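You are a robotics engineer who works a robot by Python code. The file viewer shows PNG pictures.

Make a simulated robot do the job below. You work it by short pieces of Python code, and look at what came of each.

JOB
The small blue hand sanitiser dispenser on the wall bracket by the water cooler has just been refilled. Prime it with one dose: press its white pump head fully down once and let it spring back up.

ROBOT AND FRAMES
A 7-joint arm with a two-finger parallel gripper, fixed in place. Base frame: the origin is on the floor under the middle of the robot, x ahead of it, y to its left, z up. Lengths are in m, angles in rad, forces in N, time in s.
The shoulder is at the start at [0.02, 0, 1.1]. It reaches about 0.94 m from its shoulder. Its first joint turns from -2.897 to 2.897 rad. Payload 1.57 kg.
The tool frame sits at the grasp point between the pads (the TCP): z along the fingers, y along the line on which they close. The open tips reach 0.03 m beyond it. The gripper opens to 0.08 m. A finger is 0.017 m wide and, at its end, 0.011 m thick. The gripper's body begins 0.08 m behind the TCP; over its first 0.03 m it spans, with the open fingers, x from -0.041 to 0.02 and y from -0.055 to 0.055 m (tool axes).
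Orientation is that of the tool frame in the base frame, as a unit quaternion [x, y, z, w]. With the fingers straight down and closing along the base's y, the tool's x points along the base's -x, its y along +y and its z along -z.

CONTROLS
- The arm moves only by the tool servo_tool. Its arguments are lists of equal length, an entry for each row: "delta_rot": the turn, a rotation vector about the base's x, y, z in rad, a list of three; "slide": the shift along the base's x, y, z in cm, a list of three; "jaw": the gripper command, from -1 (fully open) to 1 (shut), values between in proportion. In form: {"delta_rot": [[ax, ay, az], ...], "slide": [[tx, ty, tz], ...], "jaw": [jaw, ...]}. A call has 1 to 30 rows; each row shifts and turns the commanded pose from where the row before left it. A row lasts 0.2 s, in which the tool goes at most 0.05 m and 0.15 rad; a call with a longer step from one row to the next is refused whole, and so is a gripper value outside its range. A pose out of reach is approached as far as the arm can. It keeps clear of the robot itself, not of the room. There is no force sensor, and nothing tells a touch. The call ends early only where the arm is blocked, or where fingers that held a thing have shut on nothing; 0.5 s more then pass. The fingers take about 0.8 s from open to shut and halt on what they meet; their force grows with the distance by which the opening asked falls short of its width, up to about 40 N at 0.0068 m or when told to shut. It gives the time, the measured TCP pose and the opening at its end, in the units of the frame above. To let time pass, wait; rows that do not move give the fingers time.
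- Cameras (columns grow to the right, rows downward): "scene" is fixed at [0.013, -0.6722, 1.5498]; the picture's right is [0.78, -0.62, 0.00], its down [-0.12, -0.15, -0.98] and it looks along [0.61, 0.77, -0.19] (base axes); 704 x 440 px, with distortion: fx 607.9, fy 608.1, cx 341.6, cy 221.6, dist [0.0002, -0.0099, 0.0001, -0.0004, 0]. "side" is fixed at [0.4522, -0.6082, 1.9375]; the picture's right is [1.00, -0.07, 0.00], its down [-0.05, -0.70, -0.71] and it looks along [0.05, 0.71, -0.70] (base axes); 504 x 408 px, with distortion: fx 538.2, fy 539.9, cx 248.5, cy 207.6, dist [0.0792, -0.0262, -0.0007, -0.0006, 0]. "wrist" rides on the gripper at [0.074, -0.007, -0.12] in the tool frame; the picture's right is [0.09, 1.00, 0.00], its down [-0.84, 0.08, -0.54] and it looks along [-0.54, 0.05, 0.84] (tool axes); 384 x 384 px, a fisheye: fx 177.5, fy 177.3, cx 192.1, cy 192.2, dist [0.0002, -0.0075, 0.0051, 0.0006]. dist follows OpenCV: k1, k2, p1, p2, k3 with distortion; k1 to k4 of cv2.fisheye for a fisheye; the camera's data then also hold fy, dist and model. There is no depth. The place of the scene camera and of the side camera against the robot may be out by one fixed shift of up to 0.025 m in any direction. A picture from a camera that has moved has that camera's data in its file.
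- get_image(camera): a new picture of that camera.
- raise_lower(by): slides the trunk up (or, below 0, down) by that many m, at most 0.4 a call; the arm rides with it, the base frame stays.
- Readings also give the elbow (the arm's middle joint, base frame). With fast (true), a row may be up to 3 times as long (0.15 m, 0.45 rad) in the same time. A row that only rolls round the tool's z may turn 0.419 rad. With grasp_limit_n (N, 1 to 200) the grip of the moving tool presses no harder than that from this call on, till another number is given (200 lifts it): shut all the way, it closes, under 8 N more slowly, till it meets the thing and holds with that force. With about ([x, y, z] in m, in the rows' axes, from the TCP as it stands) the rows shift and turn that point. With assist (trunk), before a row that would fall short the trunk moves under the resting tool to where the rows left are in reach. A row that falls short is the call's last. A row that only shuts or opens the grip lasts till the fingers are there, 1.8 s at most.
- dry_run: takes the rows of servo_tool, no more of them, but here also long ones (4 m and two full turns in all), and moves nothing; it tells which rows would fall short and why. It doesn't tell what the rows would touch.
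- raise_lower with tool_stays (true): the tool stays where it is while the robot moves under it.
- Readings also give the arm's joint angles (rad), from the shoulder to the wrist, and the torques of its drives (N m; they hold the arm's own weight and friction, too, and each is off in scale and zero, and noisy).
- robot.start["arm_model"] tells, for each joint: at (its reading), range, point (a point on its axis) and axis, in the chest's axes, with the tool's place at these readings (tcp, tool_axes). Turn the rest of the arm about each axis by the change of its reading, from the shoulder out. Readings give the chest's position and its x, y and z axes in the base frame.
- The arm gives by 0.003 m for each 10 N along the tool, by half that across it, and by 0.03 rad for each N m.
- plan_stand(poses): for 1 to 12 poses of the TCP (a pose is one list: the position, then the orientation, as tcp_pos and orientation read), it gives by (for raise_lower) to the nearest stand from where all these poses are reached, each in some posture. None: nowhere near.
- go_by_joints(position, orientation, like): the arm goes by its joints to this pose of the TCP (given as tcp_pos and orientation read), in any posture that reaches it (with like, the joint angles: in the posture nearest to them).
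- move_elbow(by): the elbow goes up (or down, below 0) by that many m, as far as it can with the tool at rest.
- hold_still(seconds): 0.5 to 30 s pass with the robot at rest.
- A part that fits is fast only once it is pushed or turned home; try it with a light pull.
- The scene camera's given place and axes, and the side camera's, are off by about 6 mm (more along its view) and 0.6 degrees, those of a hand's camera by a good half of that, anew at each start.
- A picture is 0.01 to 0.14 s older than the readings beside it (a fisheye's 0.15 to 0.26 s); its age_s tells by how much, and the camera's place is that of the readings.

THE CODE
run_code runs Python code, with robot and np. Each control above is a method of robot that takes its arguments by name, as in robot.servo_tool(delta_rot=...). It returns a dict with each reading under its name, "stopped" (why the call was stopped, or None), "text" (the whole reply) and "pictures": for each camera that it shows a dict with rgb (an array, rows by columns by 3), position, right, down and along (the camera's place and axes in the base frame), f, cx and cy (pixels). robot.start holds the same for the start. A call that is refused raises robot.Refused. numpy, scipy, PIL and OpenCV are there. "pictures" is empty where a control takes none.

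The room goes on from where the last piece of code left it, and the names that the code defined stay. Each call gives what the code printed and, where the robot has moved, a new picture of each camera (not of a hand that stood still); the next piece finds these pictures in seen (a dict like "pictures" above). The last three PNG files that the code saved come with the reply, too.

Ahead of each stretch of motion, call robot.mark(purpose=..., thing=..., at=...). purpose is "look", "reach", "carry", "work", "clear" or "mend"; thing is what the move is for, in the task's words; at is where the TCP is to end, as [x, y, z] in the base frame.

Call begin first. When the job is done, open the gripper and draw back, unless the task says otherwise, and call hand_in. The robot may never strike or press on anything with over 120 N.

Request:
begin()

```text
The code runs in /workdir/runs/start0.
time: 0.0
tcp_pos: [0.2403, -0.2367, 1.4063]
orientation: [0.0, 1.0, 0.0, 0.0]
grip_width: 0.0799
joint angles: [2.344, -0.25, 1.147, 1.23, 0.25, 2.004, -1.103]
joint torques: [0.11, 1.89, -1.82, -6.12, 0.06, -0.04, 0.05]
elbow: [0.092, 0.0329, 1.452]
trunk travel left (down, up): [-0.115, 0.0]
chest position: [0.0005, -0.0002, 1.101]
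chest axes: [[1.0, 0.0, 0.0], [0.0, 1.0, 0.0], [0.0, 0.0, 1.0]]
at 0 s; pictures: scene, wrist, side
```

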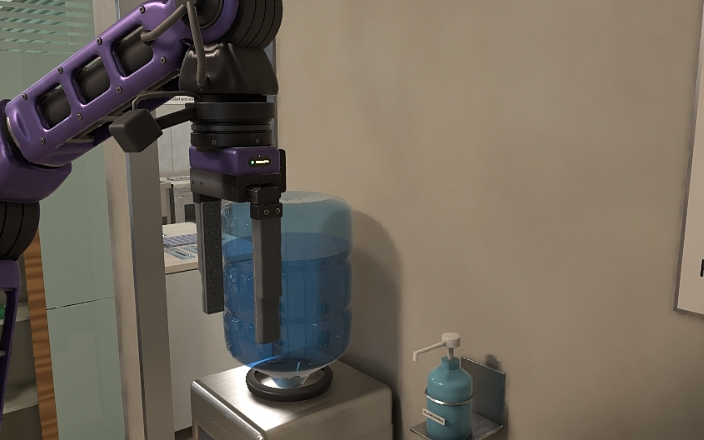

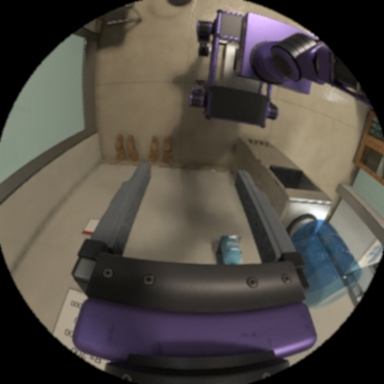

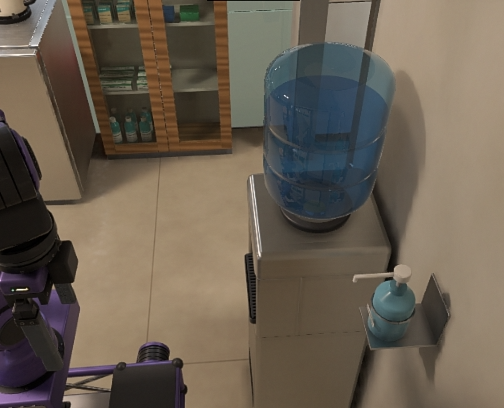

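```python
from PIL import Image
import cv2
print(robot.start.keys())
P=robot.start['pictures']
for k,v in P.items():
    print(k,{a:b for a,b in v.items() if a!='rgb'})
print(robot.start['arm_model'])
def crop(p,x0,y0,x1,y1,s,name):
    im=Image.fromarray(p['rgb']).crop((x0,y0,x1,y1)).resize(((x1-x0)*s,(y1-y0)*s),Image.BICUBIC); im.save(name)
crop(P['scene'],400,320,520,440,8,'a.png')
crop(P['side'],340,245,460,365,8,'b.png')
crop(P['wrist'],190,200,270,280,10,'c.png')
```

```text
dict_keys(['stopped', 'text', 'time', 'tcp_pos', 'orientation', 'grip_width', 'joint angles', 'joint torques', 'elbow', 'trunk travel left (down, up)', 'chest position', 'chest axes', 'pictures', 'arm_model'])
scene {'position': array([ 0.013 , -0.6722,  1.5498]), 'right': array([ 0.7811, -0.6245,  0.    ]), 'down': array([-0.1193, -0.1492, -0.9816]), 'along': array([ 0.613 ,  0.7667, -0.191 ]), 'f': 607.9, 'cx': 341.6, 'cy': 221.6, 'fy': 608.1, 'dist': array([ 0.0002, -0.0099,  0.0001, -0.0004,  0.    ]), 'model': 'radial', 'age_s': 0.064}
wrist {'position': array([ 0.1666, -0.2427,  1.5273]), 'right': array([-0.0926,  0.9957, -0.0011]), 'down': array([0.8366, 0.0784, 0.5422]), 'along': array([ 0.5399,  0.0493, -0.8402]), 'f': 177.5, 'cx': 192.1, 'cy': 192.2, 'fy': 177.3, 'dist': array([ 0.0002, -0.0075,  0.0051,  0.0006]), 'model': 'fisheye', 'age_s': 0.171}
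side {'position': array([ 0.4522, -0.6082,  1.9375]), 'right': array([ 0.9976, -0.0692,  0.    ]), 'down': array([-0.0484, -0.6983, -0.7141]), 'along': array([ 0.0494,  0.7124, -0.7   ]), 'f': 538.2, 'cx': 248.5, 'cy': 207.6, 'fy': 539.9, 'dist': array([ 0.0792, -0.0262, -0.0007, -0.0006,  0.    ]), 'model': 'radial', 'age_s': 0.079}
{'at': [2.34398, -0.24871, 1.14738, 1.22993, 0.24941, 2.00294, -1.10235], 'range': [[-2.86234, 2.86234], [-1.46608, 2.05949], [-2.56563, 2.56563], [0.03491, 2.56563], [-2.86234, 2.86234], [-2.00713, 2.00713], [-3.00197, 3.00197]], 'point': [[0.02, 0.0, -0.15], [0.02, 0.0, 0.0], [0.0386, 0.019, 0.1047], [0.0954, 0.0303, 0.3526], [0.1427, -0.0434, 0.4312], [0.2403, -0.2361, 0.531], [0.2403, -0.2362, 0.461]], 'axis': [[0.0, 0.0, -1.0], [0.7157, -0.6984, 0.0], [0.172, 0.1762, 0.9692], [0.9112, 0.3454, -0.2245], [0.4103, -0.8098, 0.4194], [0.8921, 0.4518, -0.0004], [-0.0001, -0.0007, -1.0]], 'slides': [False, False, False, False, False, False, False], 'tcp': [0.2403, -0.2363, 0.306], 'tool_axes': [[-1.0, -0.0003, 0.0001], [-0.0003, 1.0, -0.0007], [-0.0001, -0.0007, -1.0]]}
at 0 s; pictures: a.png, b.png, c.png
```

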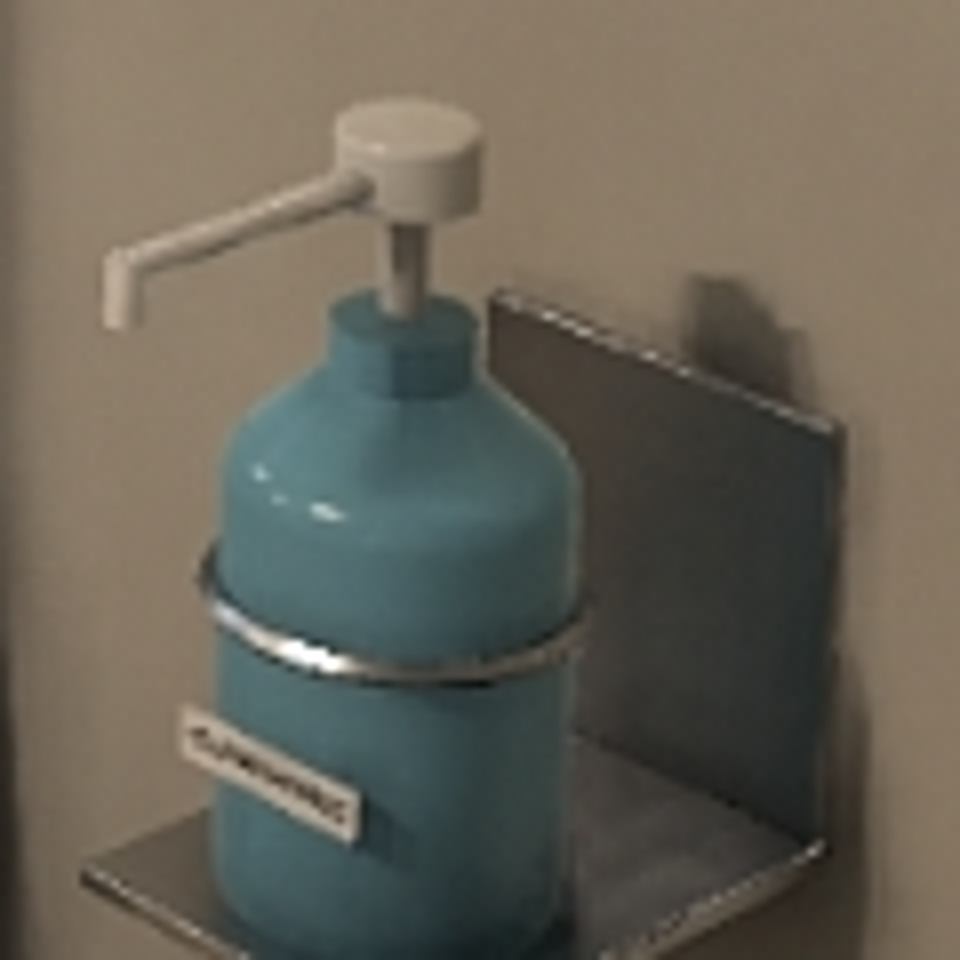

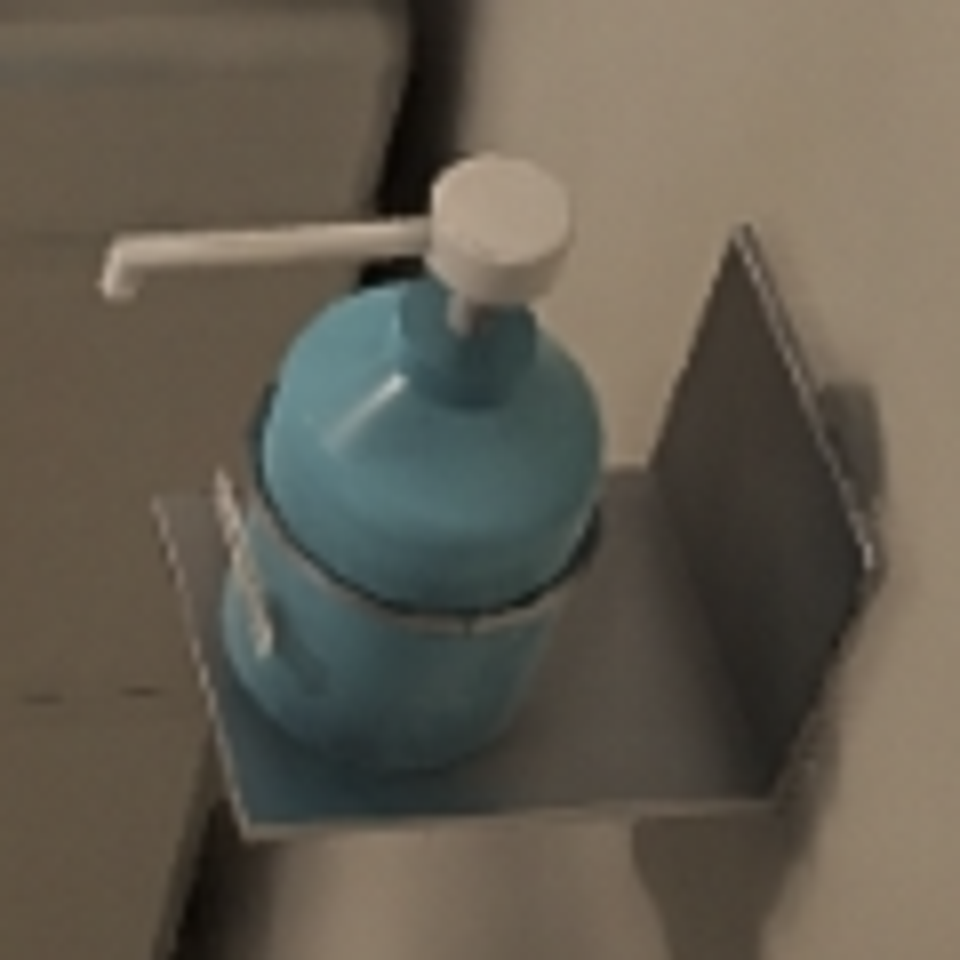

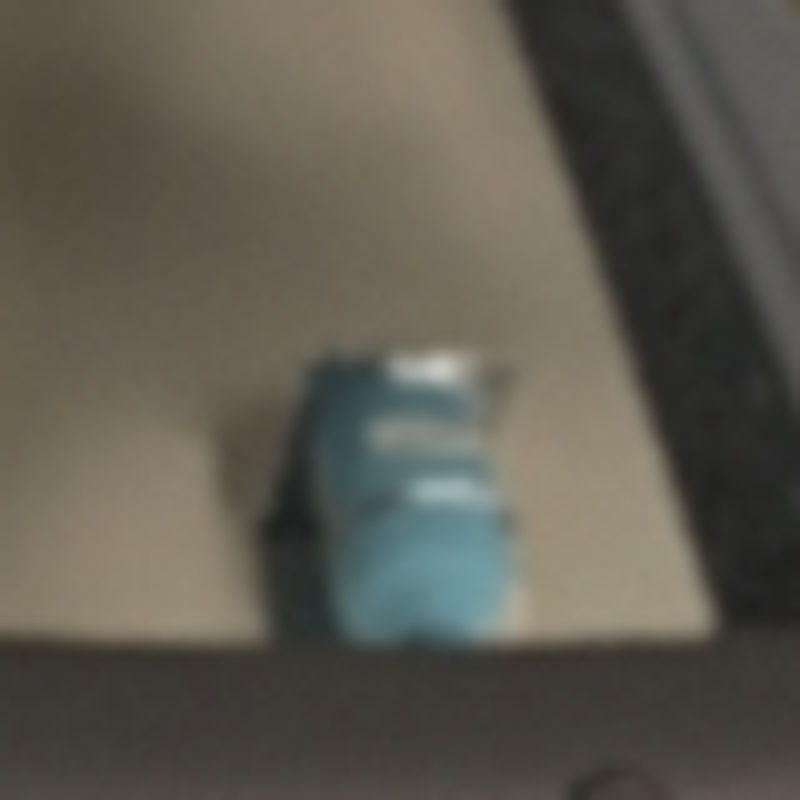

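```python
def KD(p):
    return np.array([[p['f'],0,p['cx']],[0,p['fy'],p['cy']],[0,0,1.]]),np.array(p['dist'],float)
def Rm(p): return np.stack([p['right'],p['down'],p['along']],1)
def ray(p,uv):
    K,D=KD(p); a=np.array([[uv]],float)
    n=(cv2.fisheye.undistortPoints(a,K,D) if p['model']=='fisheye' else cv2.undistortPoints(a,K,D))[0,0]
    d=Rm(p)@np.array([n[0],n[1],1]); return np.array(p['position']),d/np.linalg.norm(d)
def proj(p,X):
    K,D=KD(p); X=np.atleast_2d(X); c=((X-p['position'])@Rm(p)).reshape(-1,1,3)
    f=cv2.fisheye.projectPoints if p['model']=='fisheye' else cv2.projectPoints
    return f(c,np.zeros(3),np.zeros(3),K,D)[0].reshape(-1,2)
def tri(rs):
    A=sum(np.eye(3)-np.outer(d,d) for o,d in rs); b=sum((np.eye(3)-np.outer(d,d))@o for o,d in rs)
    X=np.linalg.solve(A,b); return X,[np.linalg.norm(np.cross(X-o,d)) for o,d in rs]
np.set_printoptions(precision=4,suppress=True)
sc=lambda x,y:(400+x/8-.5,320+y/8-.5); sd=lambda x,y:(340+x/8-.5,245+y/8-.5)
pts={'top':((410,127),(502,207)),'nozzle bend':((120,262),(124,250)),'nozzle tip':((120,325),(116,292)),'neck':((402,316),(464,325)),'plate far':((497,294),(742,228)),'plate near':((838,428),(874,560)),'shelf front far':((82,874),(154,500)),'shelf back near':((822,848),(772,800))}
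for k,(a,b) in pts.items(): print(k,tri([ray(P['scene'],sc(*a)),ray(P['side'],sd(*b))]))
t=np.array(robot.start['tcp_pos'])
C=np.array([t+[sx*.0085,y,-.03] for y in(-.051,-.04,.04,.051) for sx in(-1,1)])
def over(p,X,box,s,name):
    x0,y0,x1,y1=box
    im=np.array(Image.fromarray(p['rgb']).crop(box).resize(((x1-x0)*s,(y1-y0)*s),Image.BICUBIC))
    im=(255*(im/255.)**.7).astype(np.uint8)
    if X is not None:
      for u,v in proj(p,X): cv2.circle(im,(int((u+.5-x0)*s),int((v+.5-y0)*s)),3,(255,0,0),-1)
    Image.fromarray(im).save(name)
over(P['scene'],C,(180,240,300,360),8,'a.png'); over(P['side'],C,(0,280,110,390),8,'b.png'); over(P['wrist'],C,(100,130,290,260),5,'c.png')
```

```text
top (array([ 0.7798, -0.0065,  1.1581]), [np.float64(0.00710734305481723), np.float64(0.007107343054817438)])
nozzle bend (array([ 0.6939, -0.0051,  1.149 ]), [np.float64(0.00616966677297918), np.float64(0.006169666772979442)])
nozzle tip (array([ 0.6934, -0.0064,  1.1355]), [np.float64(0.005870010893619474), np.float64(0.0058700108936193115)])
neck (array([ 0.7794, -0.0066,  1.1146]), [np.float64(0.007040421955102295), np.float64(0.0070404219551022775)])
plate far (array([0.871 , 0.0443, 1.0782]), [np.float64(0.008295634943398075), np.float64(0.00829563494339836)])
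plate near (array([ 0.8692, -0.0554,  1.0804]), [np.float64(0.008159434708262409), np.float64(0.00815943470826236)])
shelf front far (array([0.7376, 0.0458, 0.9734]), [np.float64(0.0073120841548353025), np.float64(0.007312084154835354)])
shelf back near (array([ 0.8692, -0.0569,  0.979 ]), [np.float64(0.008420734624728518), np.float64(0.008420734624728289)])
at 0 s; pictures: a.png, b.png, c.png
```

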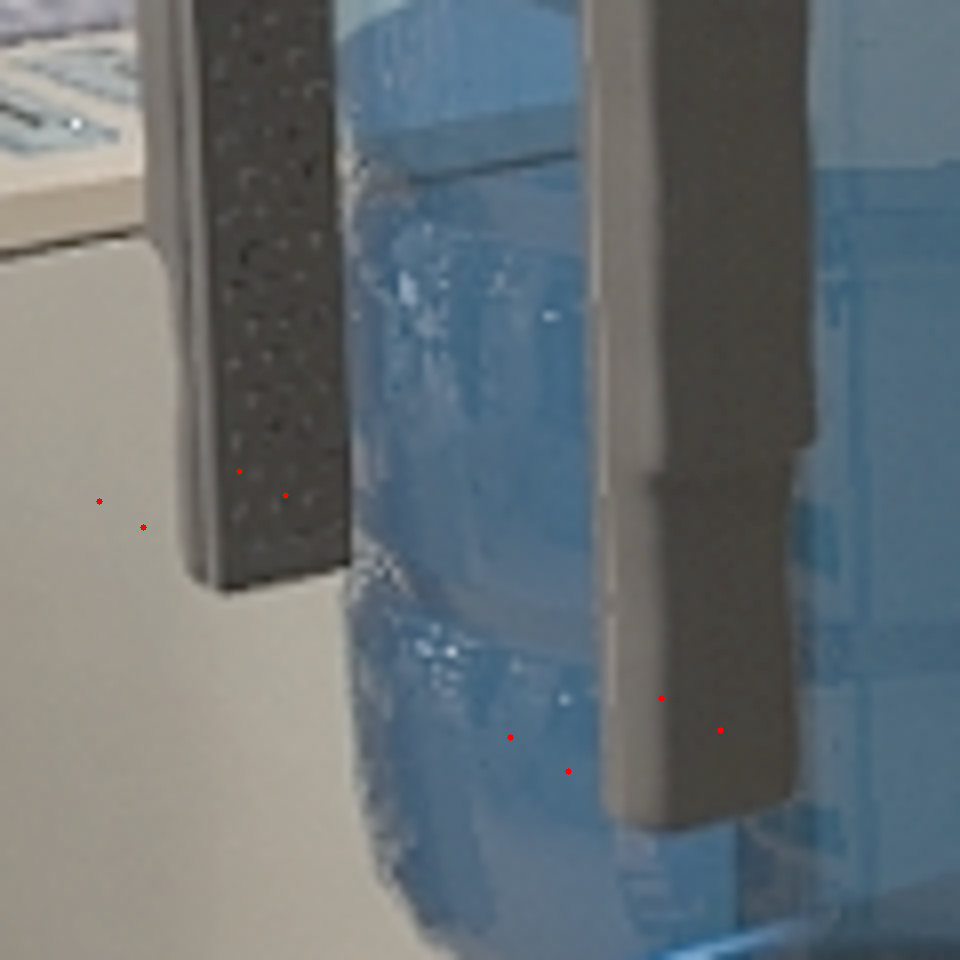

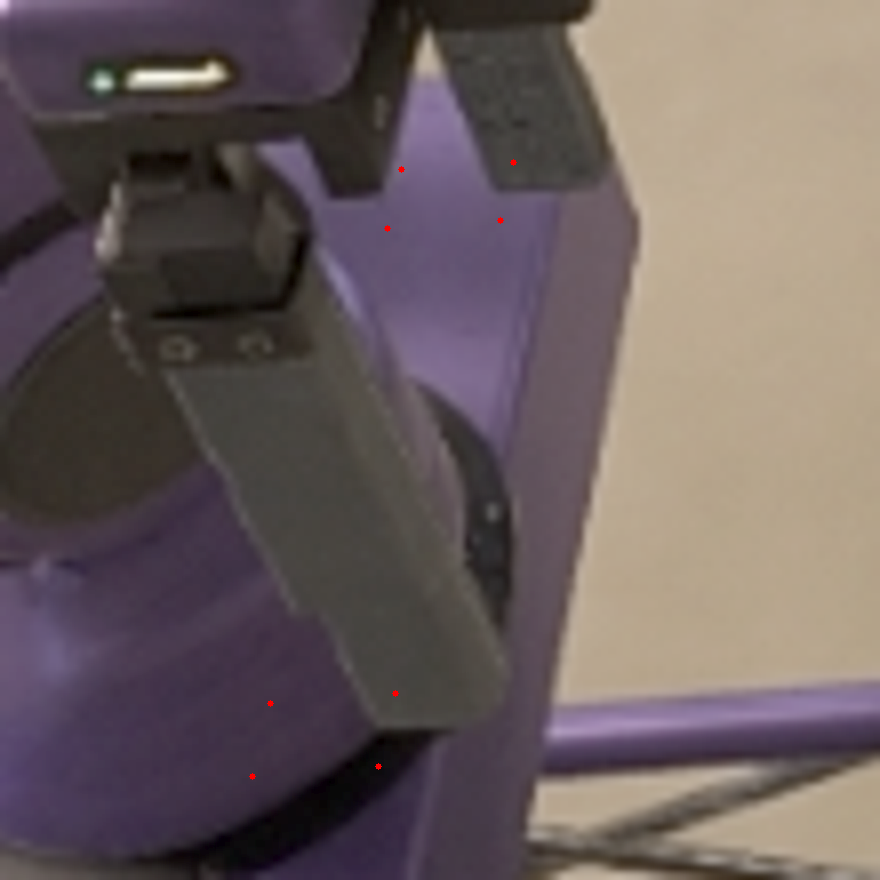

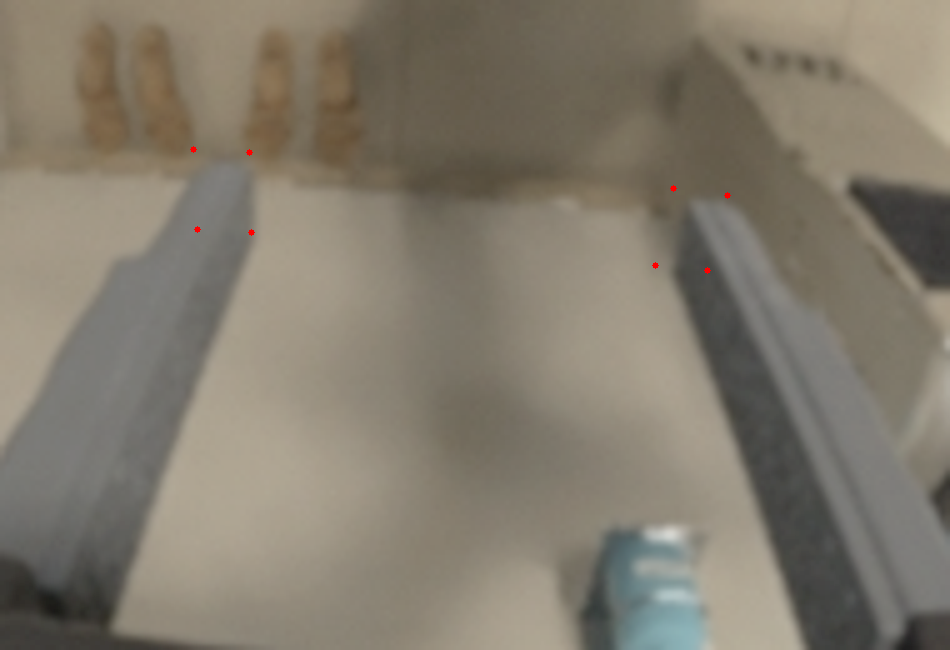

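```python
from scipy.optimize import least_squares
from scipy.spatial.transform import Rotation as Ro
def px(box,s,x,y): return (box[0]+x/s-.5,box[1]+y/s-.5)
known=[('scene',t+[0,.04,-.03],px((180,240),8,285,579)),('side',t+[0,.04,-.03],px((0,280),8,551,187)),
       ('scene',t+[0,-.051,-.03],px((180,240),8,730,818)),('side',t+[0,-.051,-.03],px((0,280),8,432,728))]
names=list(pts)
obs=[(c,i,f(*pts[k][j])) for i,k in enumerate(names) for j,(c,f) in enumerate((('scene',sc),('side',sd)))]
def adj(p,dp,dr):
    q=dict(p); R=Ro.from_rotvec(dr).as_matrix()
    q['position']=p['position']+dp
    for a in('right','down','along'): q[a]=R@p[a]
    return q
def cams(x): return {'scene':adj(P['scene'],x[:3]+x[3:6],x[6:9]),'side':adj(P['side'],x[:3]+x[9:12],x[12:15])}
def res(x):
    c=cams(x); X=x[15:].reshape(-1,3)
    r=[x[:3]/.015,x[3:6]/.005,x[6:9]/.007,x[9:12]/.005,x[12:15]/.007]
    for n,Y,uv in known: r.append((proj(c[n],Y)[0]-uv)/1.0)
    for n,i,uv in obs: r.append((proj(c[n],X[i])[0]-uv)/.6)
    return np.concatenate(r)
x0=np.r_[np.zeros(15),np.concatenate([tri([ray(P['scene'],sc(*a)),ray(P['side'],sd(*b))])[0] for a,b in pts.values()])]
S=least_squares(res,x0); print(S.cost,S.x[:15]); 
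for k,X in zip(names,S.x[15:].reshape(-1,3)): print(k,X)
print(np.sqrt(np.diag(np.linalg.inv(S.jac.T@S.jac)))[15:18])
top=S.x[15:18]
R0=Ro.from_quat(robot.start['orientation'])
for th in (25,30,35,40):
    rv=np.array([0,-np.radians(th),0]); R1=Ro.from_rotvec(rv)*R0
    g=top+[0,0,.04]-R1.apply([.0085,0,.03])
    n=16
    r=robot.dry_run(delta_rot=[list(rv/n)]*n+[[0,0,0]]*2,slide=[list((g-t)*100/n)]*n+[[0,0,-3.5]]*2,jaw=[1]*(n+2))
    print(th,g,r['text'])
```

```text
3.9430403339766213 [-0.008  -0.0015  0.0049  0.0025  0.0034  0.0004  0.0047 -0.002   0.0037
 -0.0034 -0.0036  0.0002 -0.0058  0.0048 -0.0019]
top [ 0.7571 -0.0216  1.1745]
nozzle bend [ 0.6727 -0.0205  1.1659]
nozzle tip [ 0.6721 -0.0219  1.1529]
neck [ 0.7562 -0.0222  1.1324]
plate far [0.8454 0.0271 1.0973]
plate near [ 0.8439 -0.0701  1.0992]
shelf front far [0.7137 0.0272 0.9964]
shelf back near [ 0.8427 -0.0726  1.0013]
[0.0077 0.007  0.0068]
25 [ 0.7521 -0.0216  1.2453] would fall short: row 16 (row 16: the arm is stretched; short by 0.032 m and 0.017 rad; another posture of the arm reaches the last pose; with assist the robot looks for a place from which the rows are in reach)
30 [ 0.7495 -0.0216  1.2448] every row is in reach
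35 [ 0.7469 -0.0216  1.244 ] every row is in reach
40 [ 0.7443 -0.0216  1.243 ] every row is in reach
at 0 s; pictures: scene, wrist, side
```

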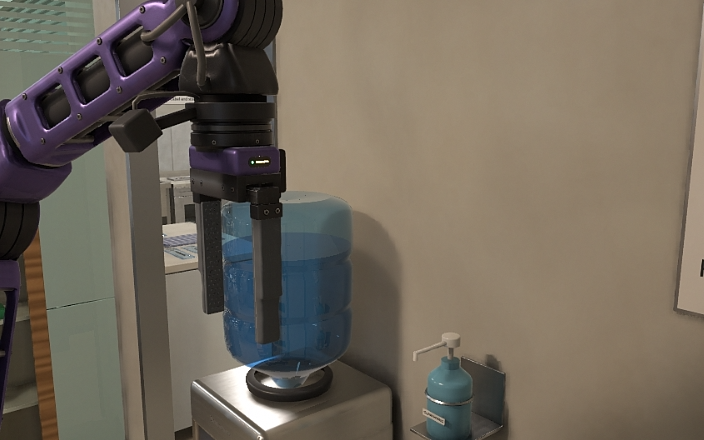

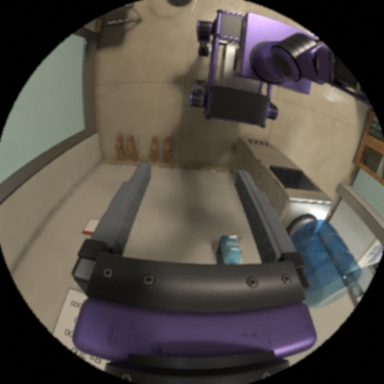

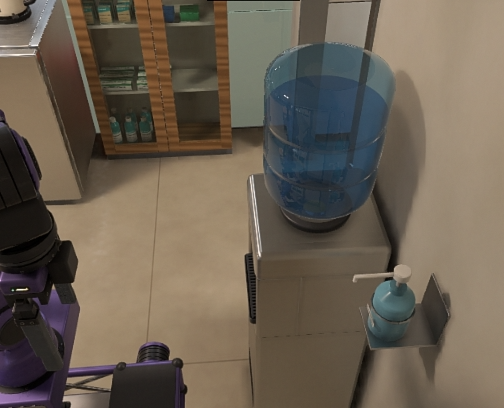

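```python
c=cams(S.x)
print('water bottle top',tri([ray(c['scene'],(288,198)),ray(c['side'],(332,66))]))
rv=np.array([0,-np.radians(35),0]); R1=Ro.from_rotvec(rv)*R0
edge=np.array([.0085,0,.03])
g=top+[0,0,.04]-R1.apply(edge)
n=20
u=np.linspace(0,1,n+1); w=np.diff(3*u**2-2*u**3)
robot.mark(purpose='reach',thing='white pump head of the hand sanitiser dispenser',at=g.tolist())
r1=robot.servo_tool(delta_rot=[(rv*a).tolist() for a in w],slide=[((g-t)*100*a).tolist() for a in w],jaw=[float(min(1,-1+2*(i+1)/10)) for i in range(n)])
print(r1['text'])
```

```text
water bottle top (array([0.6758, 0.3469, 1.3744]), [np.float64(0.0007267689921046893), np.float64(0.0007267689921044723)])
time: 4.4
tcp_pos: [0.7479, -0.0209, 1.2446]
orientation: [-0.002, 0.954, 0.0, 0.3]
grip_width: 0.0
joint angles: [2.747, -0.911, 1.859, 0.791, 1.138, 1.279, -0.398]
joint torques: [0.14, 20.8, -4.72, -4.24, 0.37, -0.63, -0.01]
elbow: [0.3026, 0.0793, 1.3093]
joints allow a turn about the tool's z of: [3.316, -2.618]
trunk travel left (down, up): [-0.115, 0.0]
chest position: [0.0006, -0.0003, 1.1013]
chest axes: [[1.0, 0.0, -0.0001], [0.0, 1.0, 0.0001], [0.0001, -0.0001, 1.0]]
at 4 s; pictures: scene, wrist, side
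```

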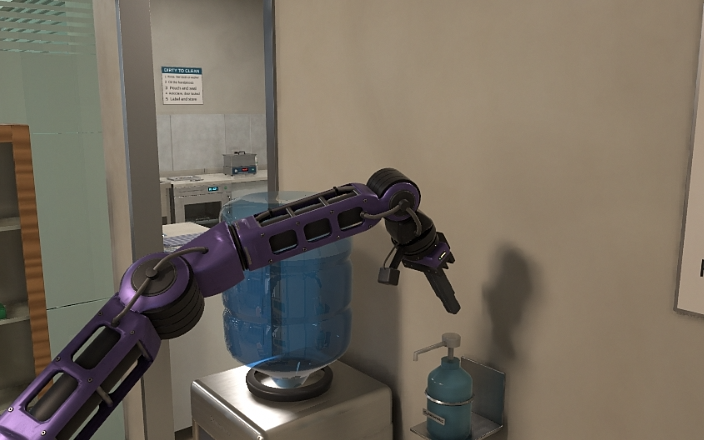

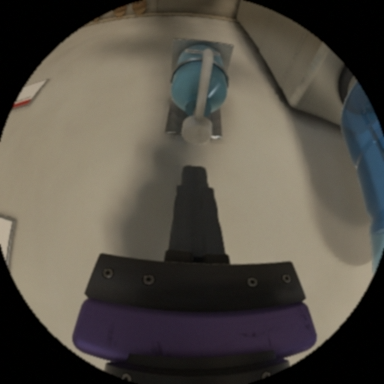

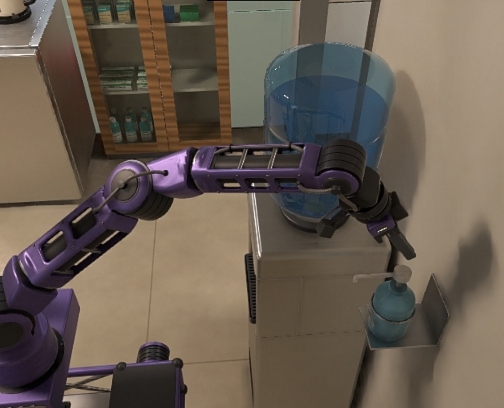

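```python
H={k:dict(v) for k,v in seen.items()}
t1=np.array(r1['tcp_pos']); Rr=Ro.from_quat(r1['orientation'])
tip=t1+Rr.apply([[sx*.0085,sy*.011,.03] for sx in(1,-1) for sy in(-1,1)])
print(tip)
X=np.vstack([tip,top])
cs=dict(c['scene'],rgb=H['scene']['rgb']); cd=dict(c['side'],rgb=H['side']['rgb'])
over(cs,X,(405,285,485,375),11,'a.png'); over(cd,X,(350,220,440,310),11,'b.png'); over(H['wrist'],X,(150,95,245,190),10,'c.png')
```

```text
[[ 0.7581 -0.0319  1.2151]
 [ 0.7581 -0.0099  1.2151]
 [ 0.7721 -0.0318  1.2249]
 [ 0.772  -0.0098  1.2249]]
at 4 s; pictures: a.png, b.png, c.png
```

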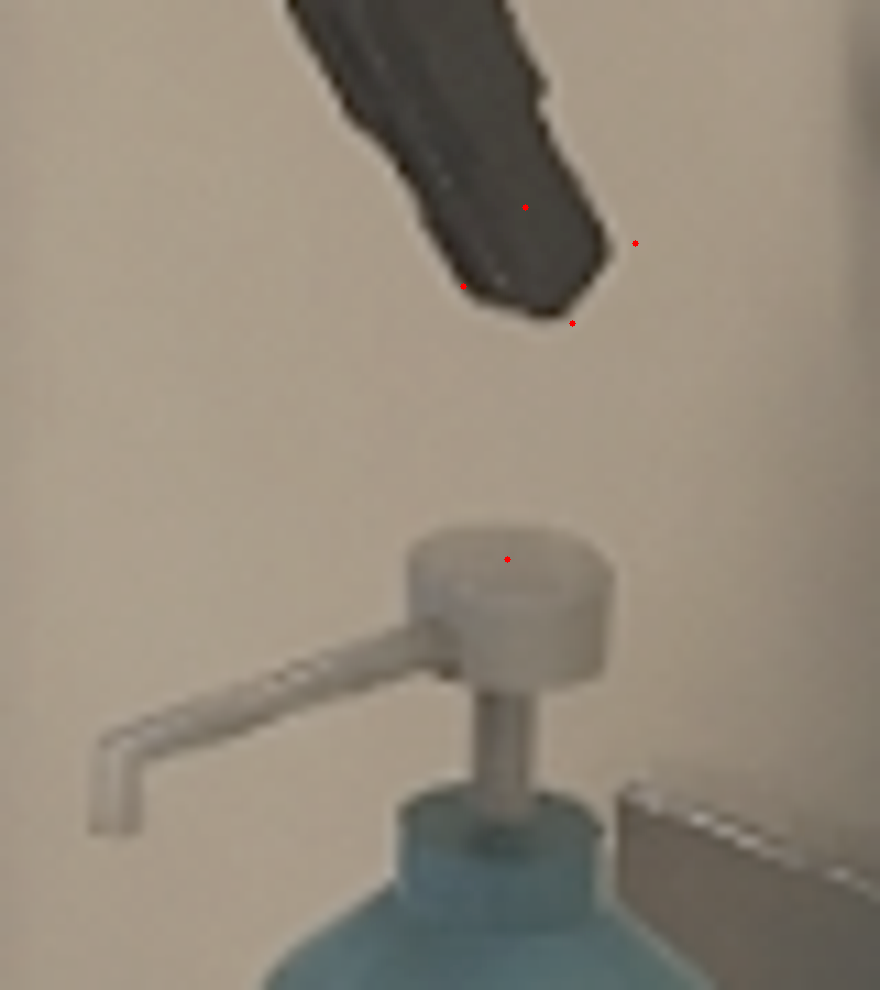

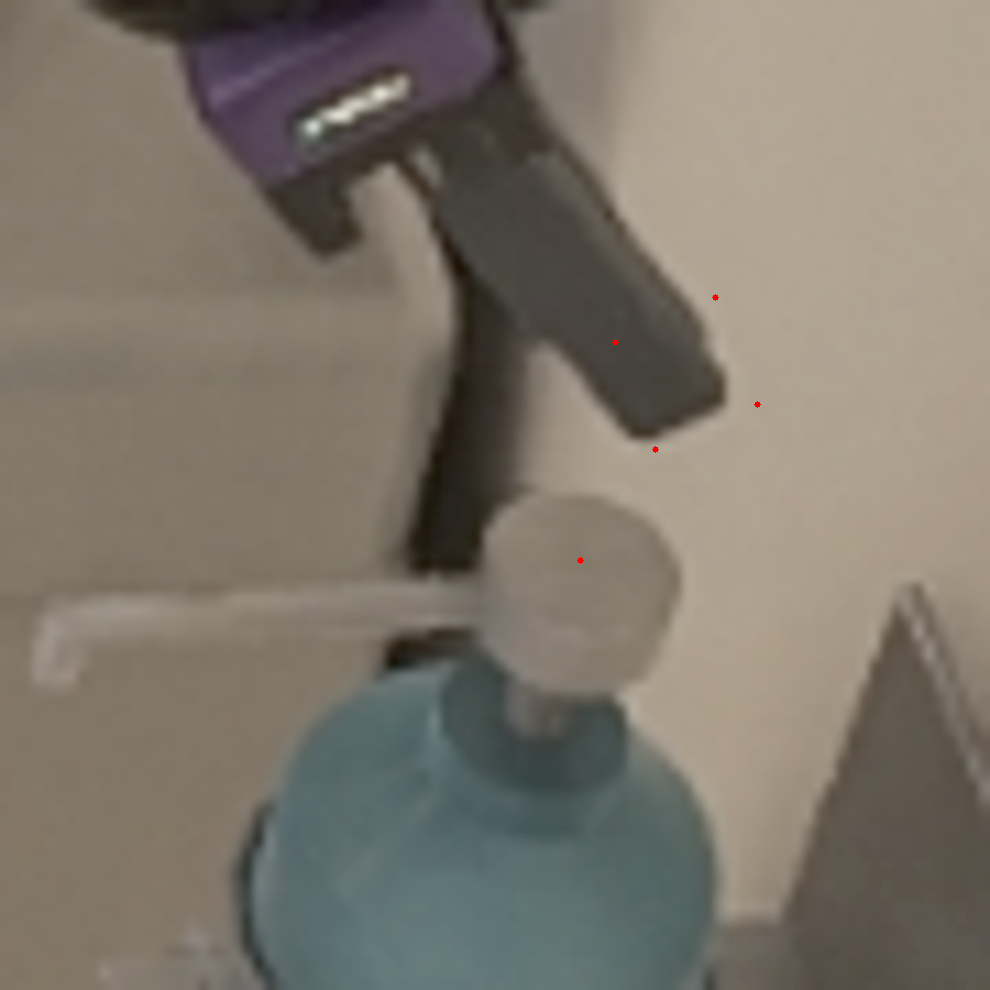

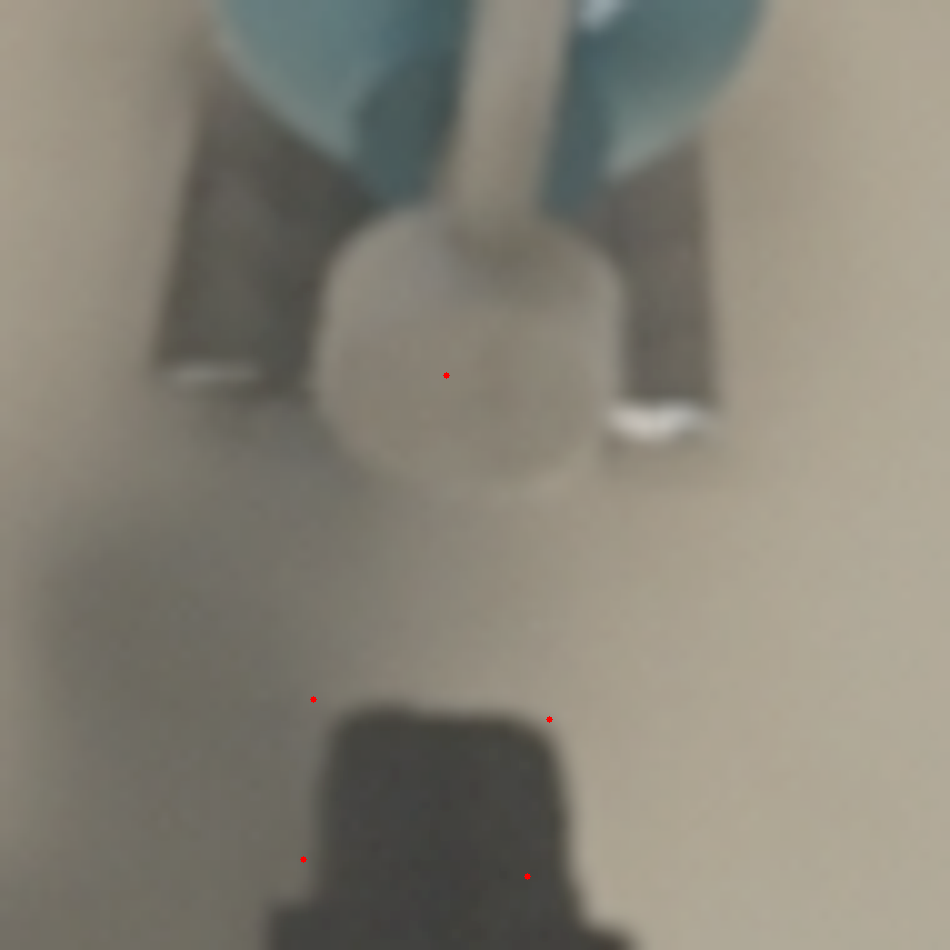

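```python
dz=np.array([.5,1.0,1.1,.8,.6,.5,.5,.5,.4,.3,.2]); print(dz.sum())
dx=np.array([.03,.04,.03]+[0]*8)
robot.mark(purpose='work',thing='white pump head: press it fully down once',at=(t1+[.001,0,-dz.sum()/100]).tolist())
r2=robot.servo_tool(delta_rot=[[0,0,0]]*len(dz),slide=[[float(a),0,-float(b)] for a,b in zip(dx,dz)],jaw=[1]*len(dz))
print(r2['text'])
AM=robot.start['arm_model']
def jac(q):
    pt=np.array(AM['point'],float); ax=np.array(AM['axis'],float); tc=np.array(AM['tcp'])+np.array(AM['tool_axes']).T@edge
    for i in range(7):
        R=Ro.from_rotvec(ax[i]/np.linalg.norm(ax[i])*(q[i]-AM['at'][i]))
        tc=pt[i]+R.apply(tc-pt[i])
        for j in range(i+1,7): pt[j]=pt[i]+R.apply(pt[j]-pt[i]); ax[j]=R.apply(ax[j])
    return np.cross(ax,tc-pt)
def force(r):
    J=jac(r['joint angles']); d=np.array(r['joint torques'])-np.array(r1['joint torques'])
    print('dtau',d,'Jz',J[:,2],'F',np.linalg.lstsq(J,-d,rcond=None)[0])
force(r2)
def look():
    G={k:robot.get_image(camera=k)['pictures'][k] for k in('scene','side','wrist')}
    over(G['scene'],None,(405,285,485,375),11,'a.png'); over(G['side'],None,(350,220,440,310),11,'b.png'); over(G['wrist'],None,(140,85,260,205),8,'c.png')
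    return G
G2=look()
```

```text
6.4
time: 6.8
tcp_pos: [0.7477, -0.0206, 1.191]
orientation: [-0.002, 0.95, 0.0, 0.312]
grip_width: 0.0
joint angles: [2.646, -0.923, 1.869, 1.019, 1.175, 1.126, -0.522]
joint torques: [0.52, 6.85, -0.11, 2.35, -1.43, 2.6, 0.04]
elbow: [0.2982, 0.1062, 1.3076]
joints allow a turn about the tool's z of: [3.491, -2.618]
trunk travel left (down, up): [-0.115, 0.0]
chest position: [-0.001, 0.0008, 1.1009]
chest axes: [[1.0, 0.0, 0.0014], [0.0, 1.0, -0.0001], [-0.0014, 0.0001, 1.0]]
dtau [  0.38 -13.95   4.61   6.59  -1.8    3.23   0.05] Jz [-0.      0.6406 -0.2946 -0.2952  0.0644 -0.1251 -0.    ] F [ 2.2395  0.9996 21.0754]
at 7 s; pictures: scene, wrist, side, a.png, b.png, c.png
```

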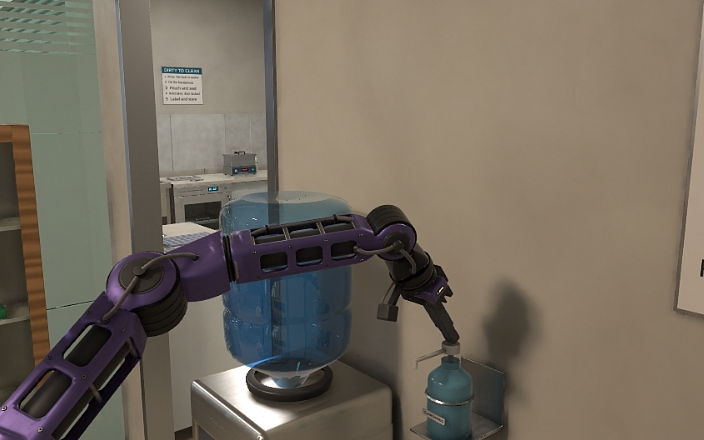

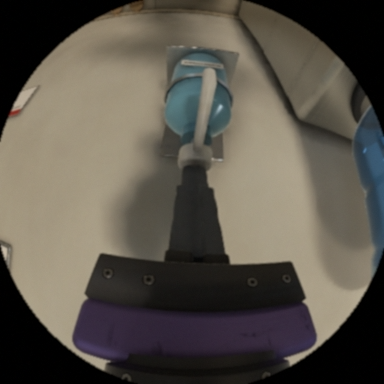

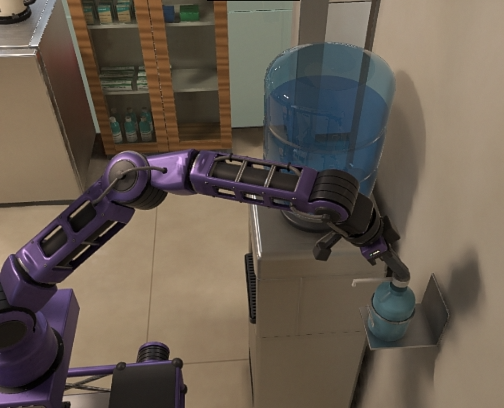

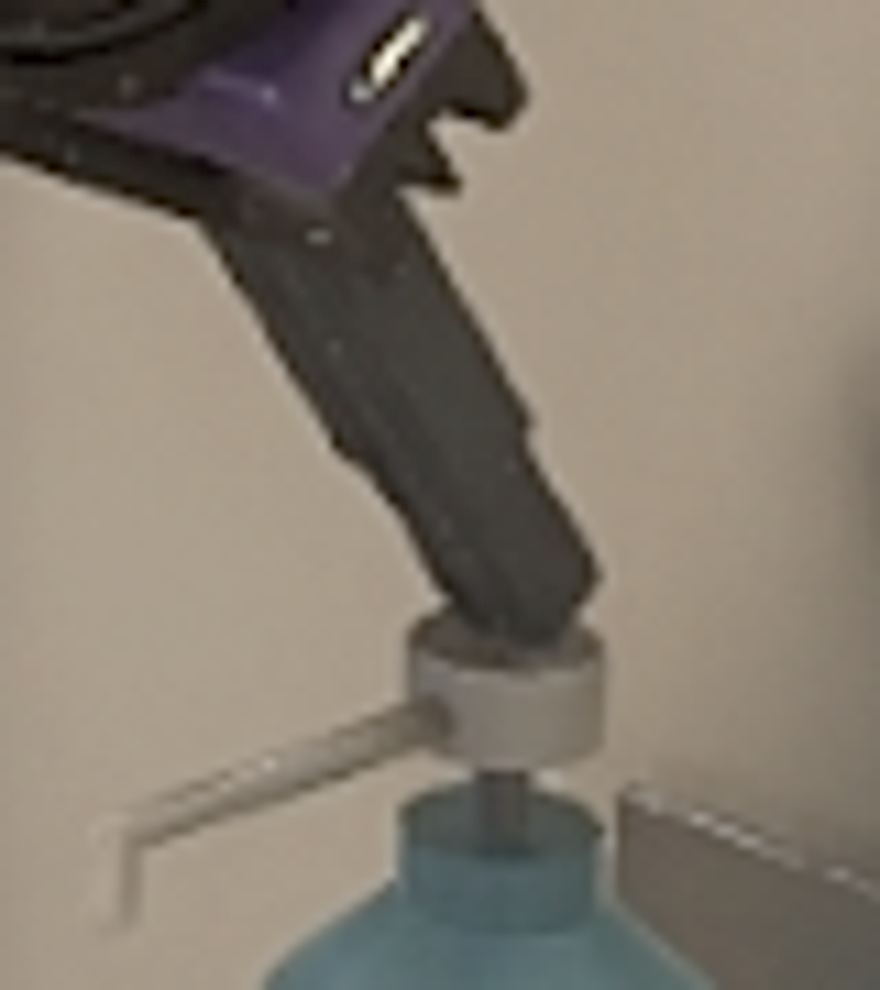

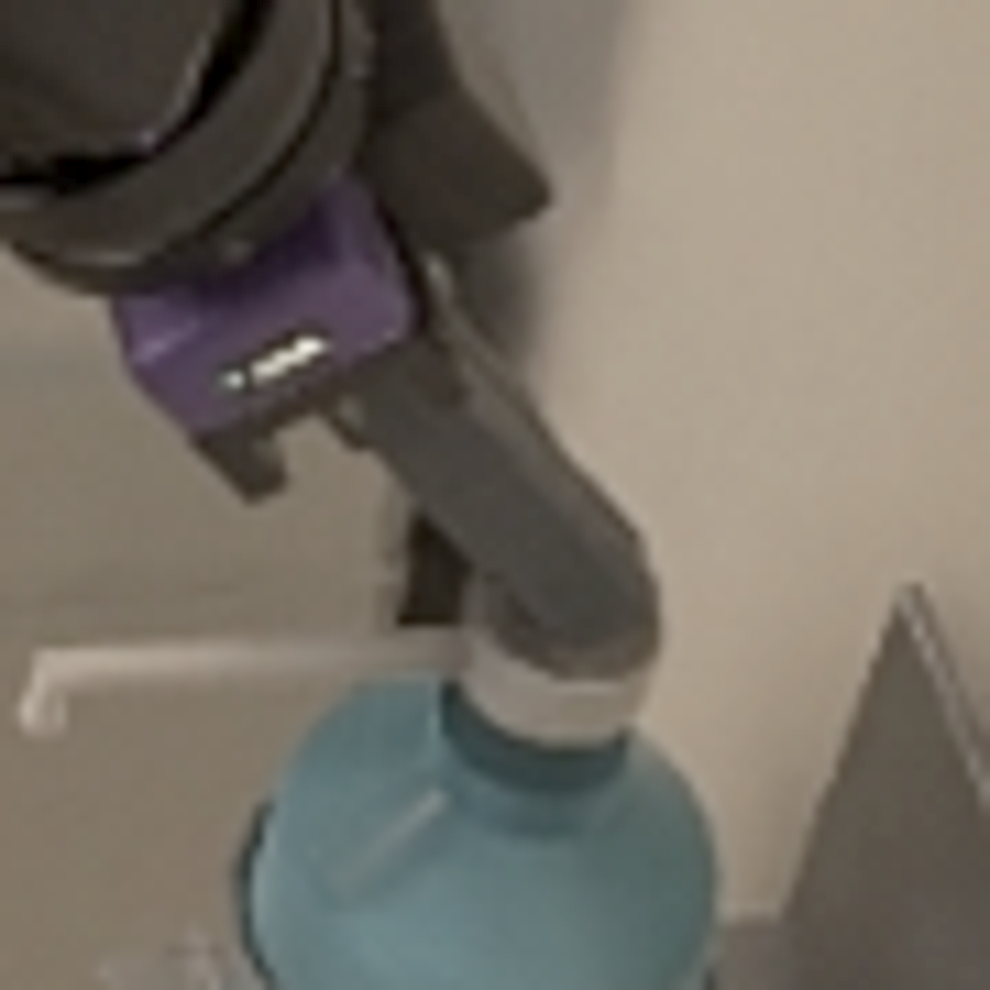

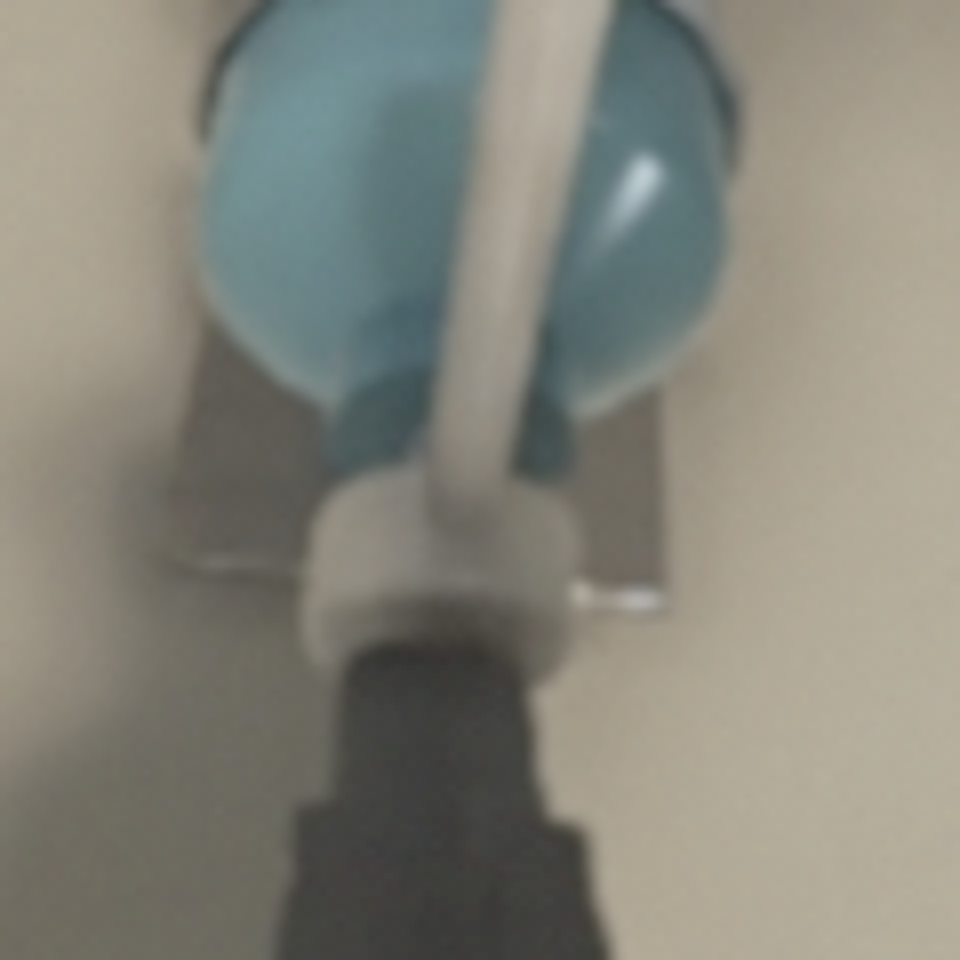

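```python
dz=[.3,.3,.25,.15]
robot.mark(purpose='work',thing='white pump head: press it fully down once',at=(np.array(r2['tcp_pos'])+[0,0,-.01]).tolist())
r3=robot.servo_tool(delta_rot=[[0,0,0]]*len(dz),slide=[[0,0,-b] for b in dz],jaw=[1]*len(dz))
print(r3['text']); force(r3)
def ed(r): return np.array(r['tcp_pos'])+Ro.from_quat(r['orientation']).apply(edge)
print(ed(r1),ed(r2),ed(r3))
G3=look()
```

```text
time: 8.4
tcp_pos: [0.7466, -0.0217, 1.1921]
orientation: [-0.001, 0.947, -0.001, 0.321]
grip_width: 0.0
joint angles: [2.632, -0.918, 1.869, 1.051, 1.185, 1.096, -0.541]
joint torques: [0.68, -3.24, 4.65, 7.55, -2.84, 5.02, -0.02]
elbow: [0.2923, 0.1136, 1.3117]
joints allow a turn about the tool's z of: [3.491, -2.618]
trunk travel left (down, up): [-0.115, 0.0]
chest position: [-0.0018, -0.0002, 1.1008]
chest axes: [[1.0, 0.0, 0.0025], [0.0, 1.0, -0.0002], [-0.0025, 0.0002, 1.0]]
dtau [  0.54 -24.04   9.37  11.79  -3.21   5.65  -0.01] Jz [-0.      0.6352 -0.3018 -0.3013  0.0672 -0.1269 -0.    ] F [ 3.8302  1.1802 37.1219]
[ 0.7581 -0.0209  1.2151] [ 0.7586 -0.0206  1.1618] [ 0.7581 -0.0218  1.1631]
at 8 s; pictures: scene, wrist, side, a.png, b.png, c.png
```

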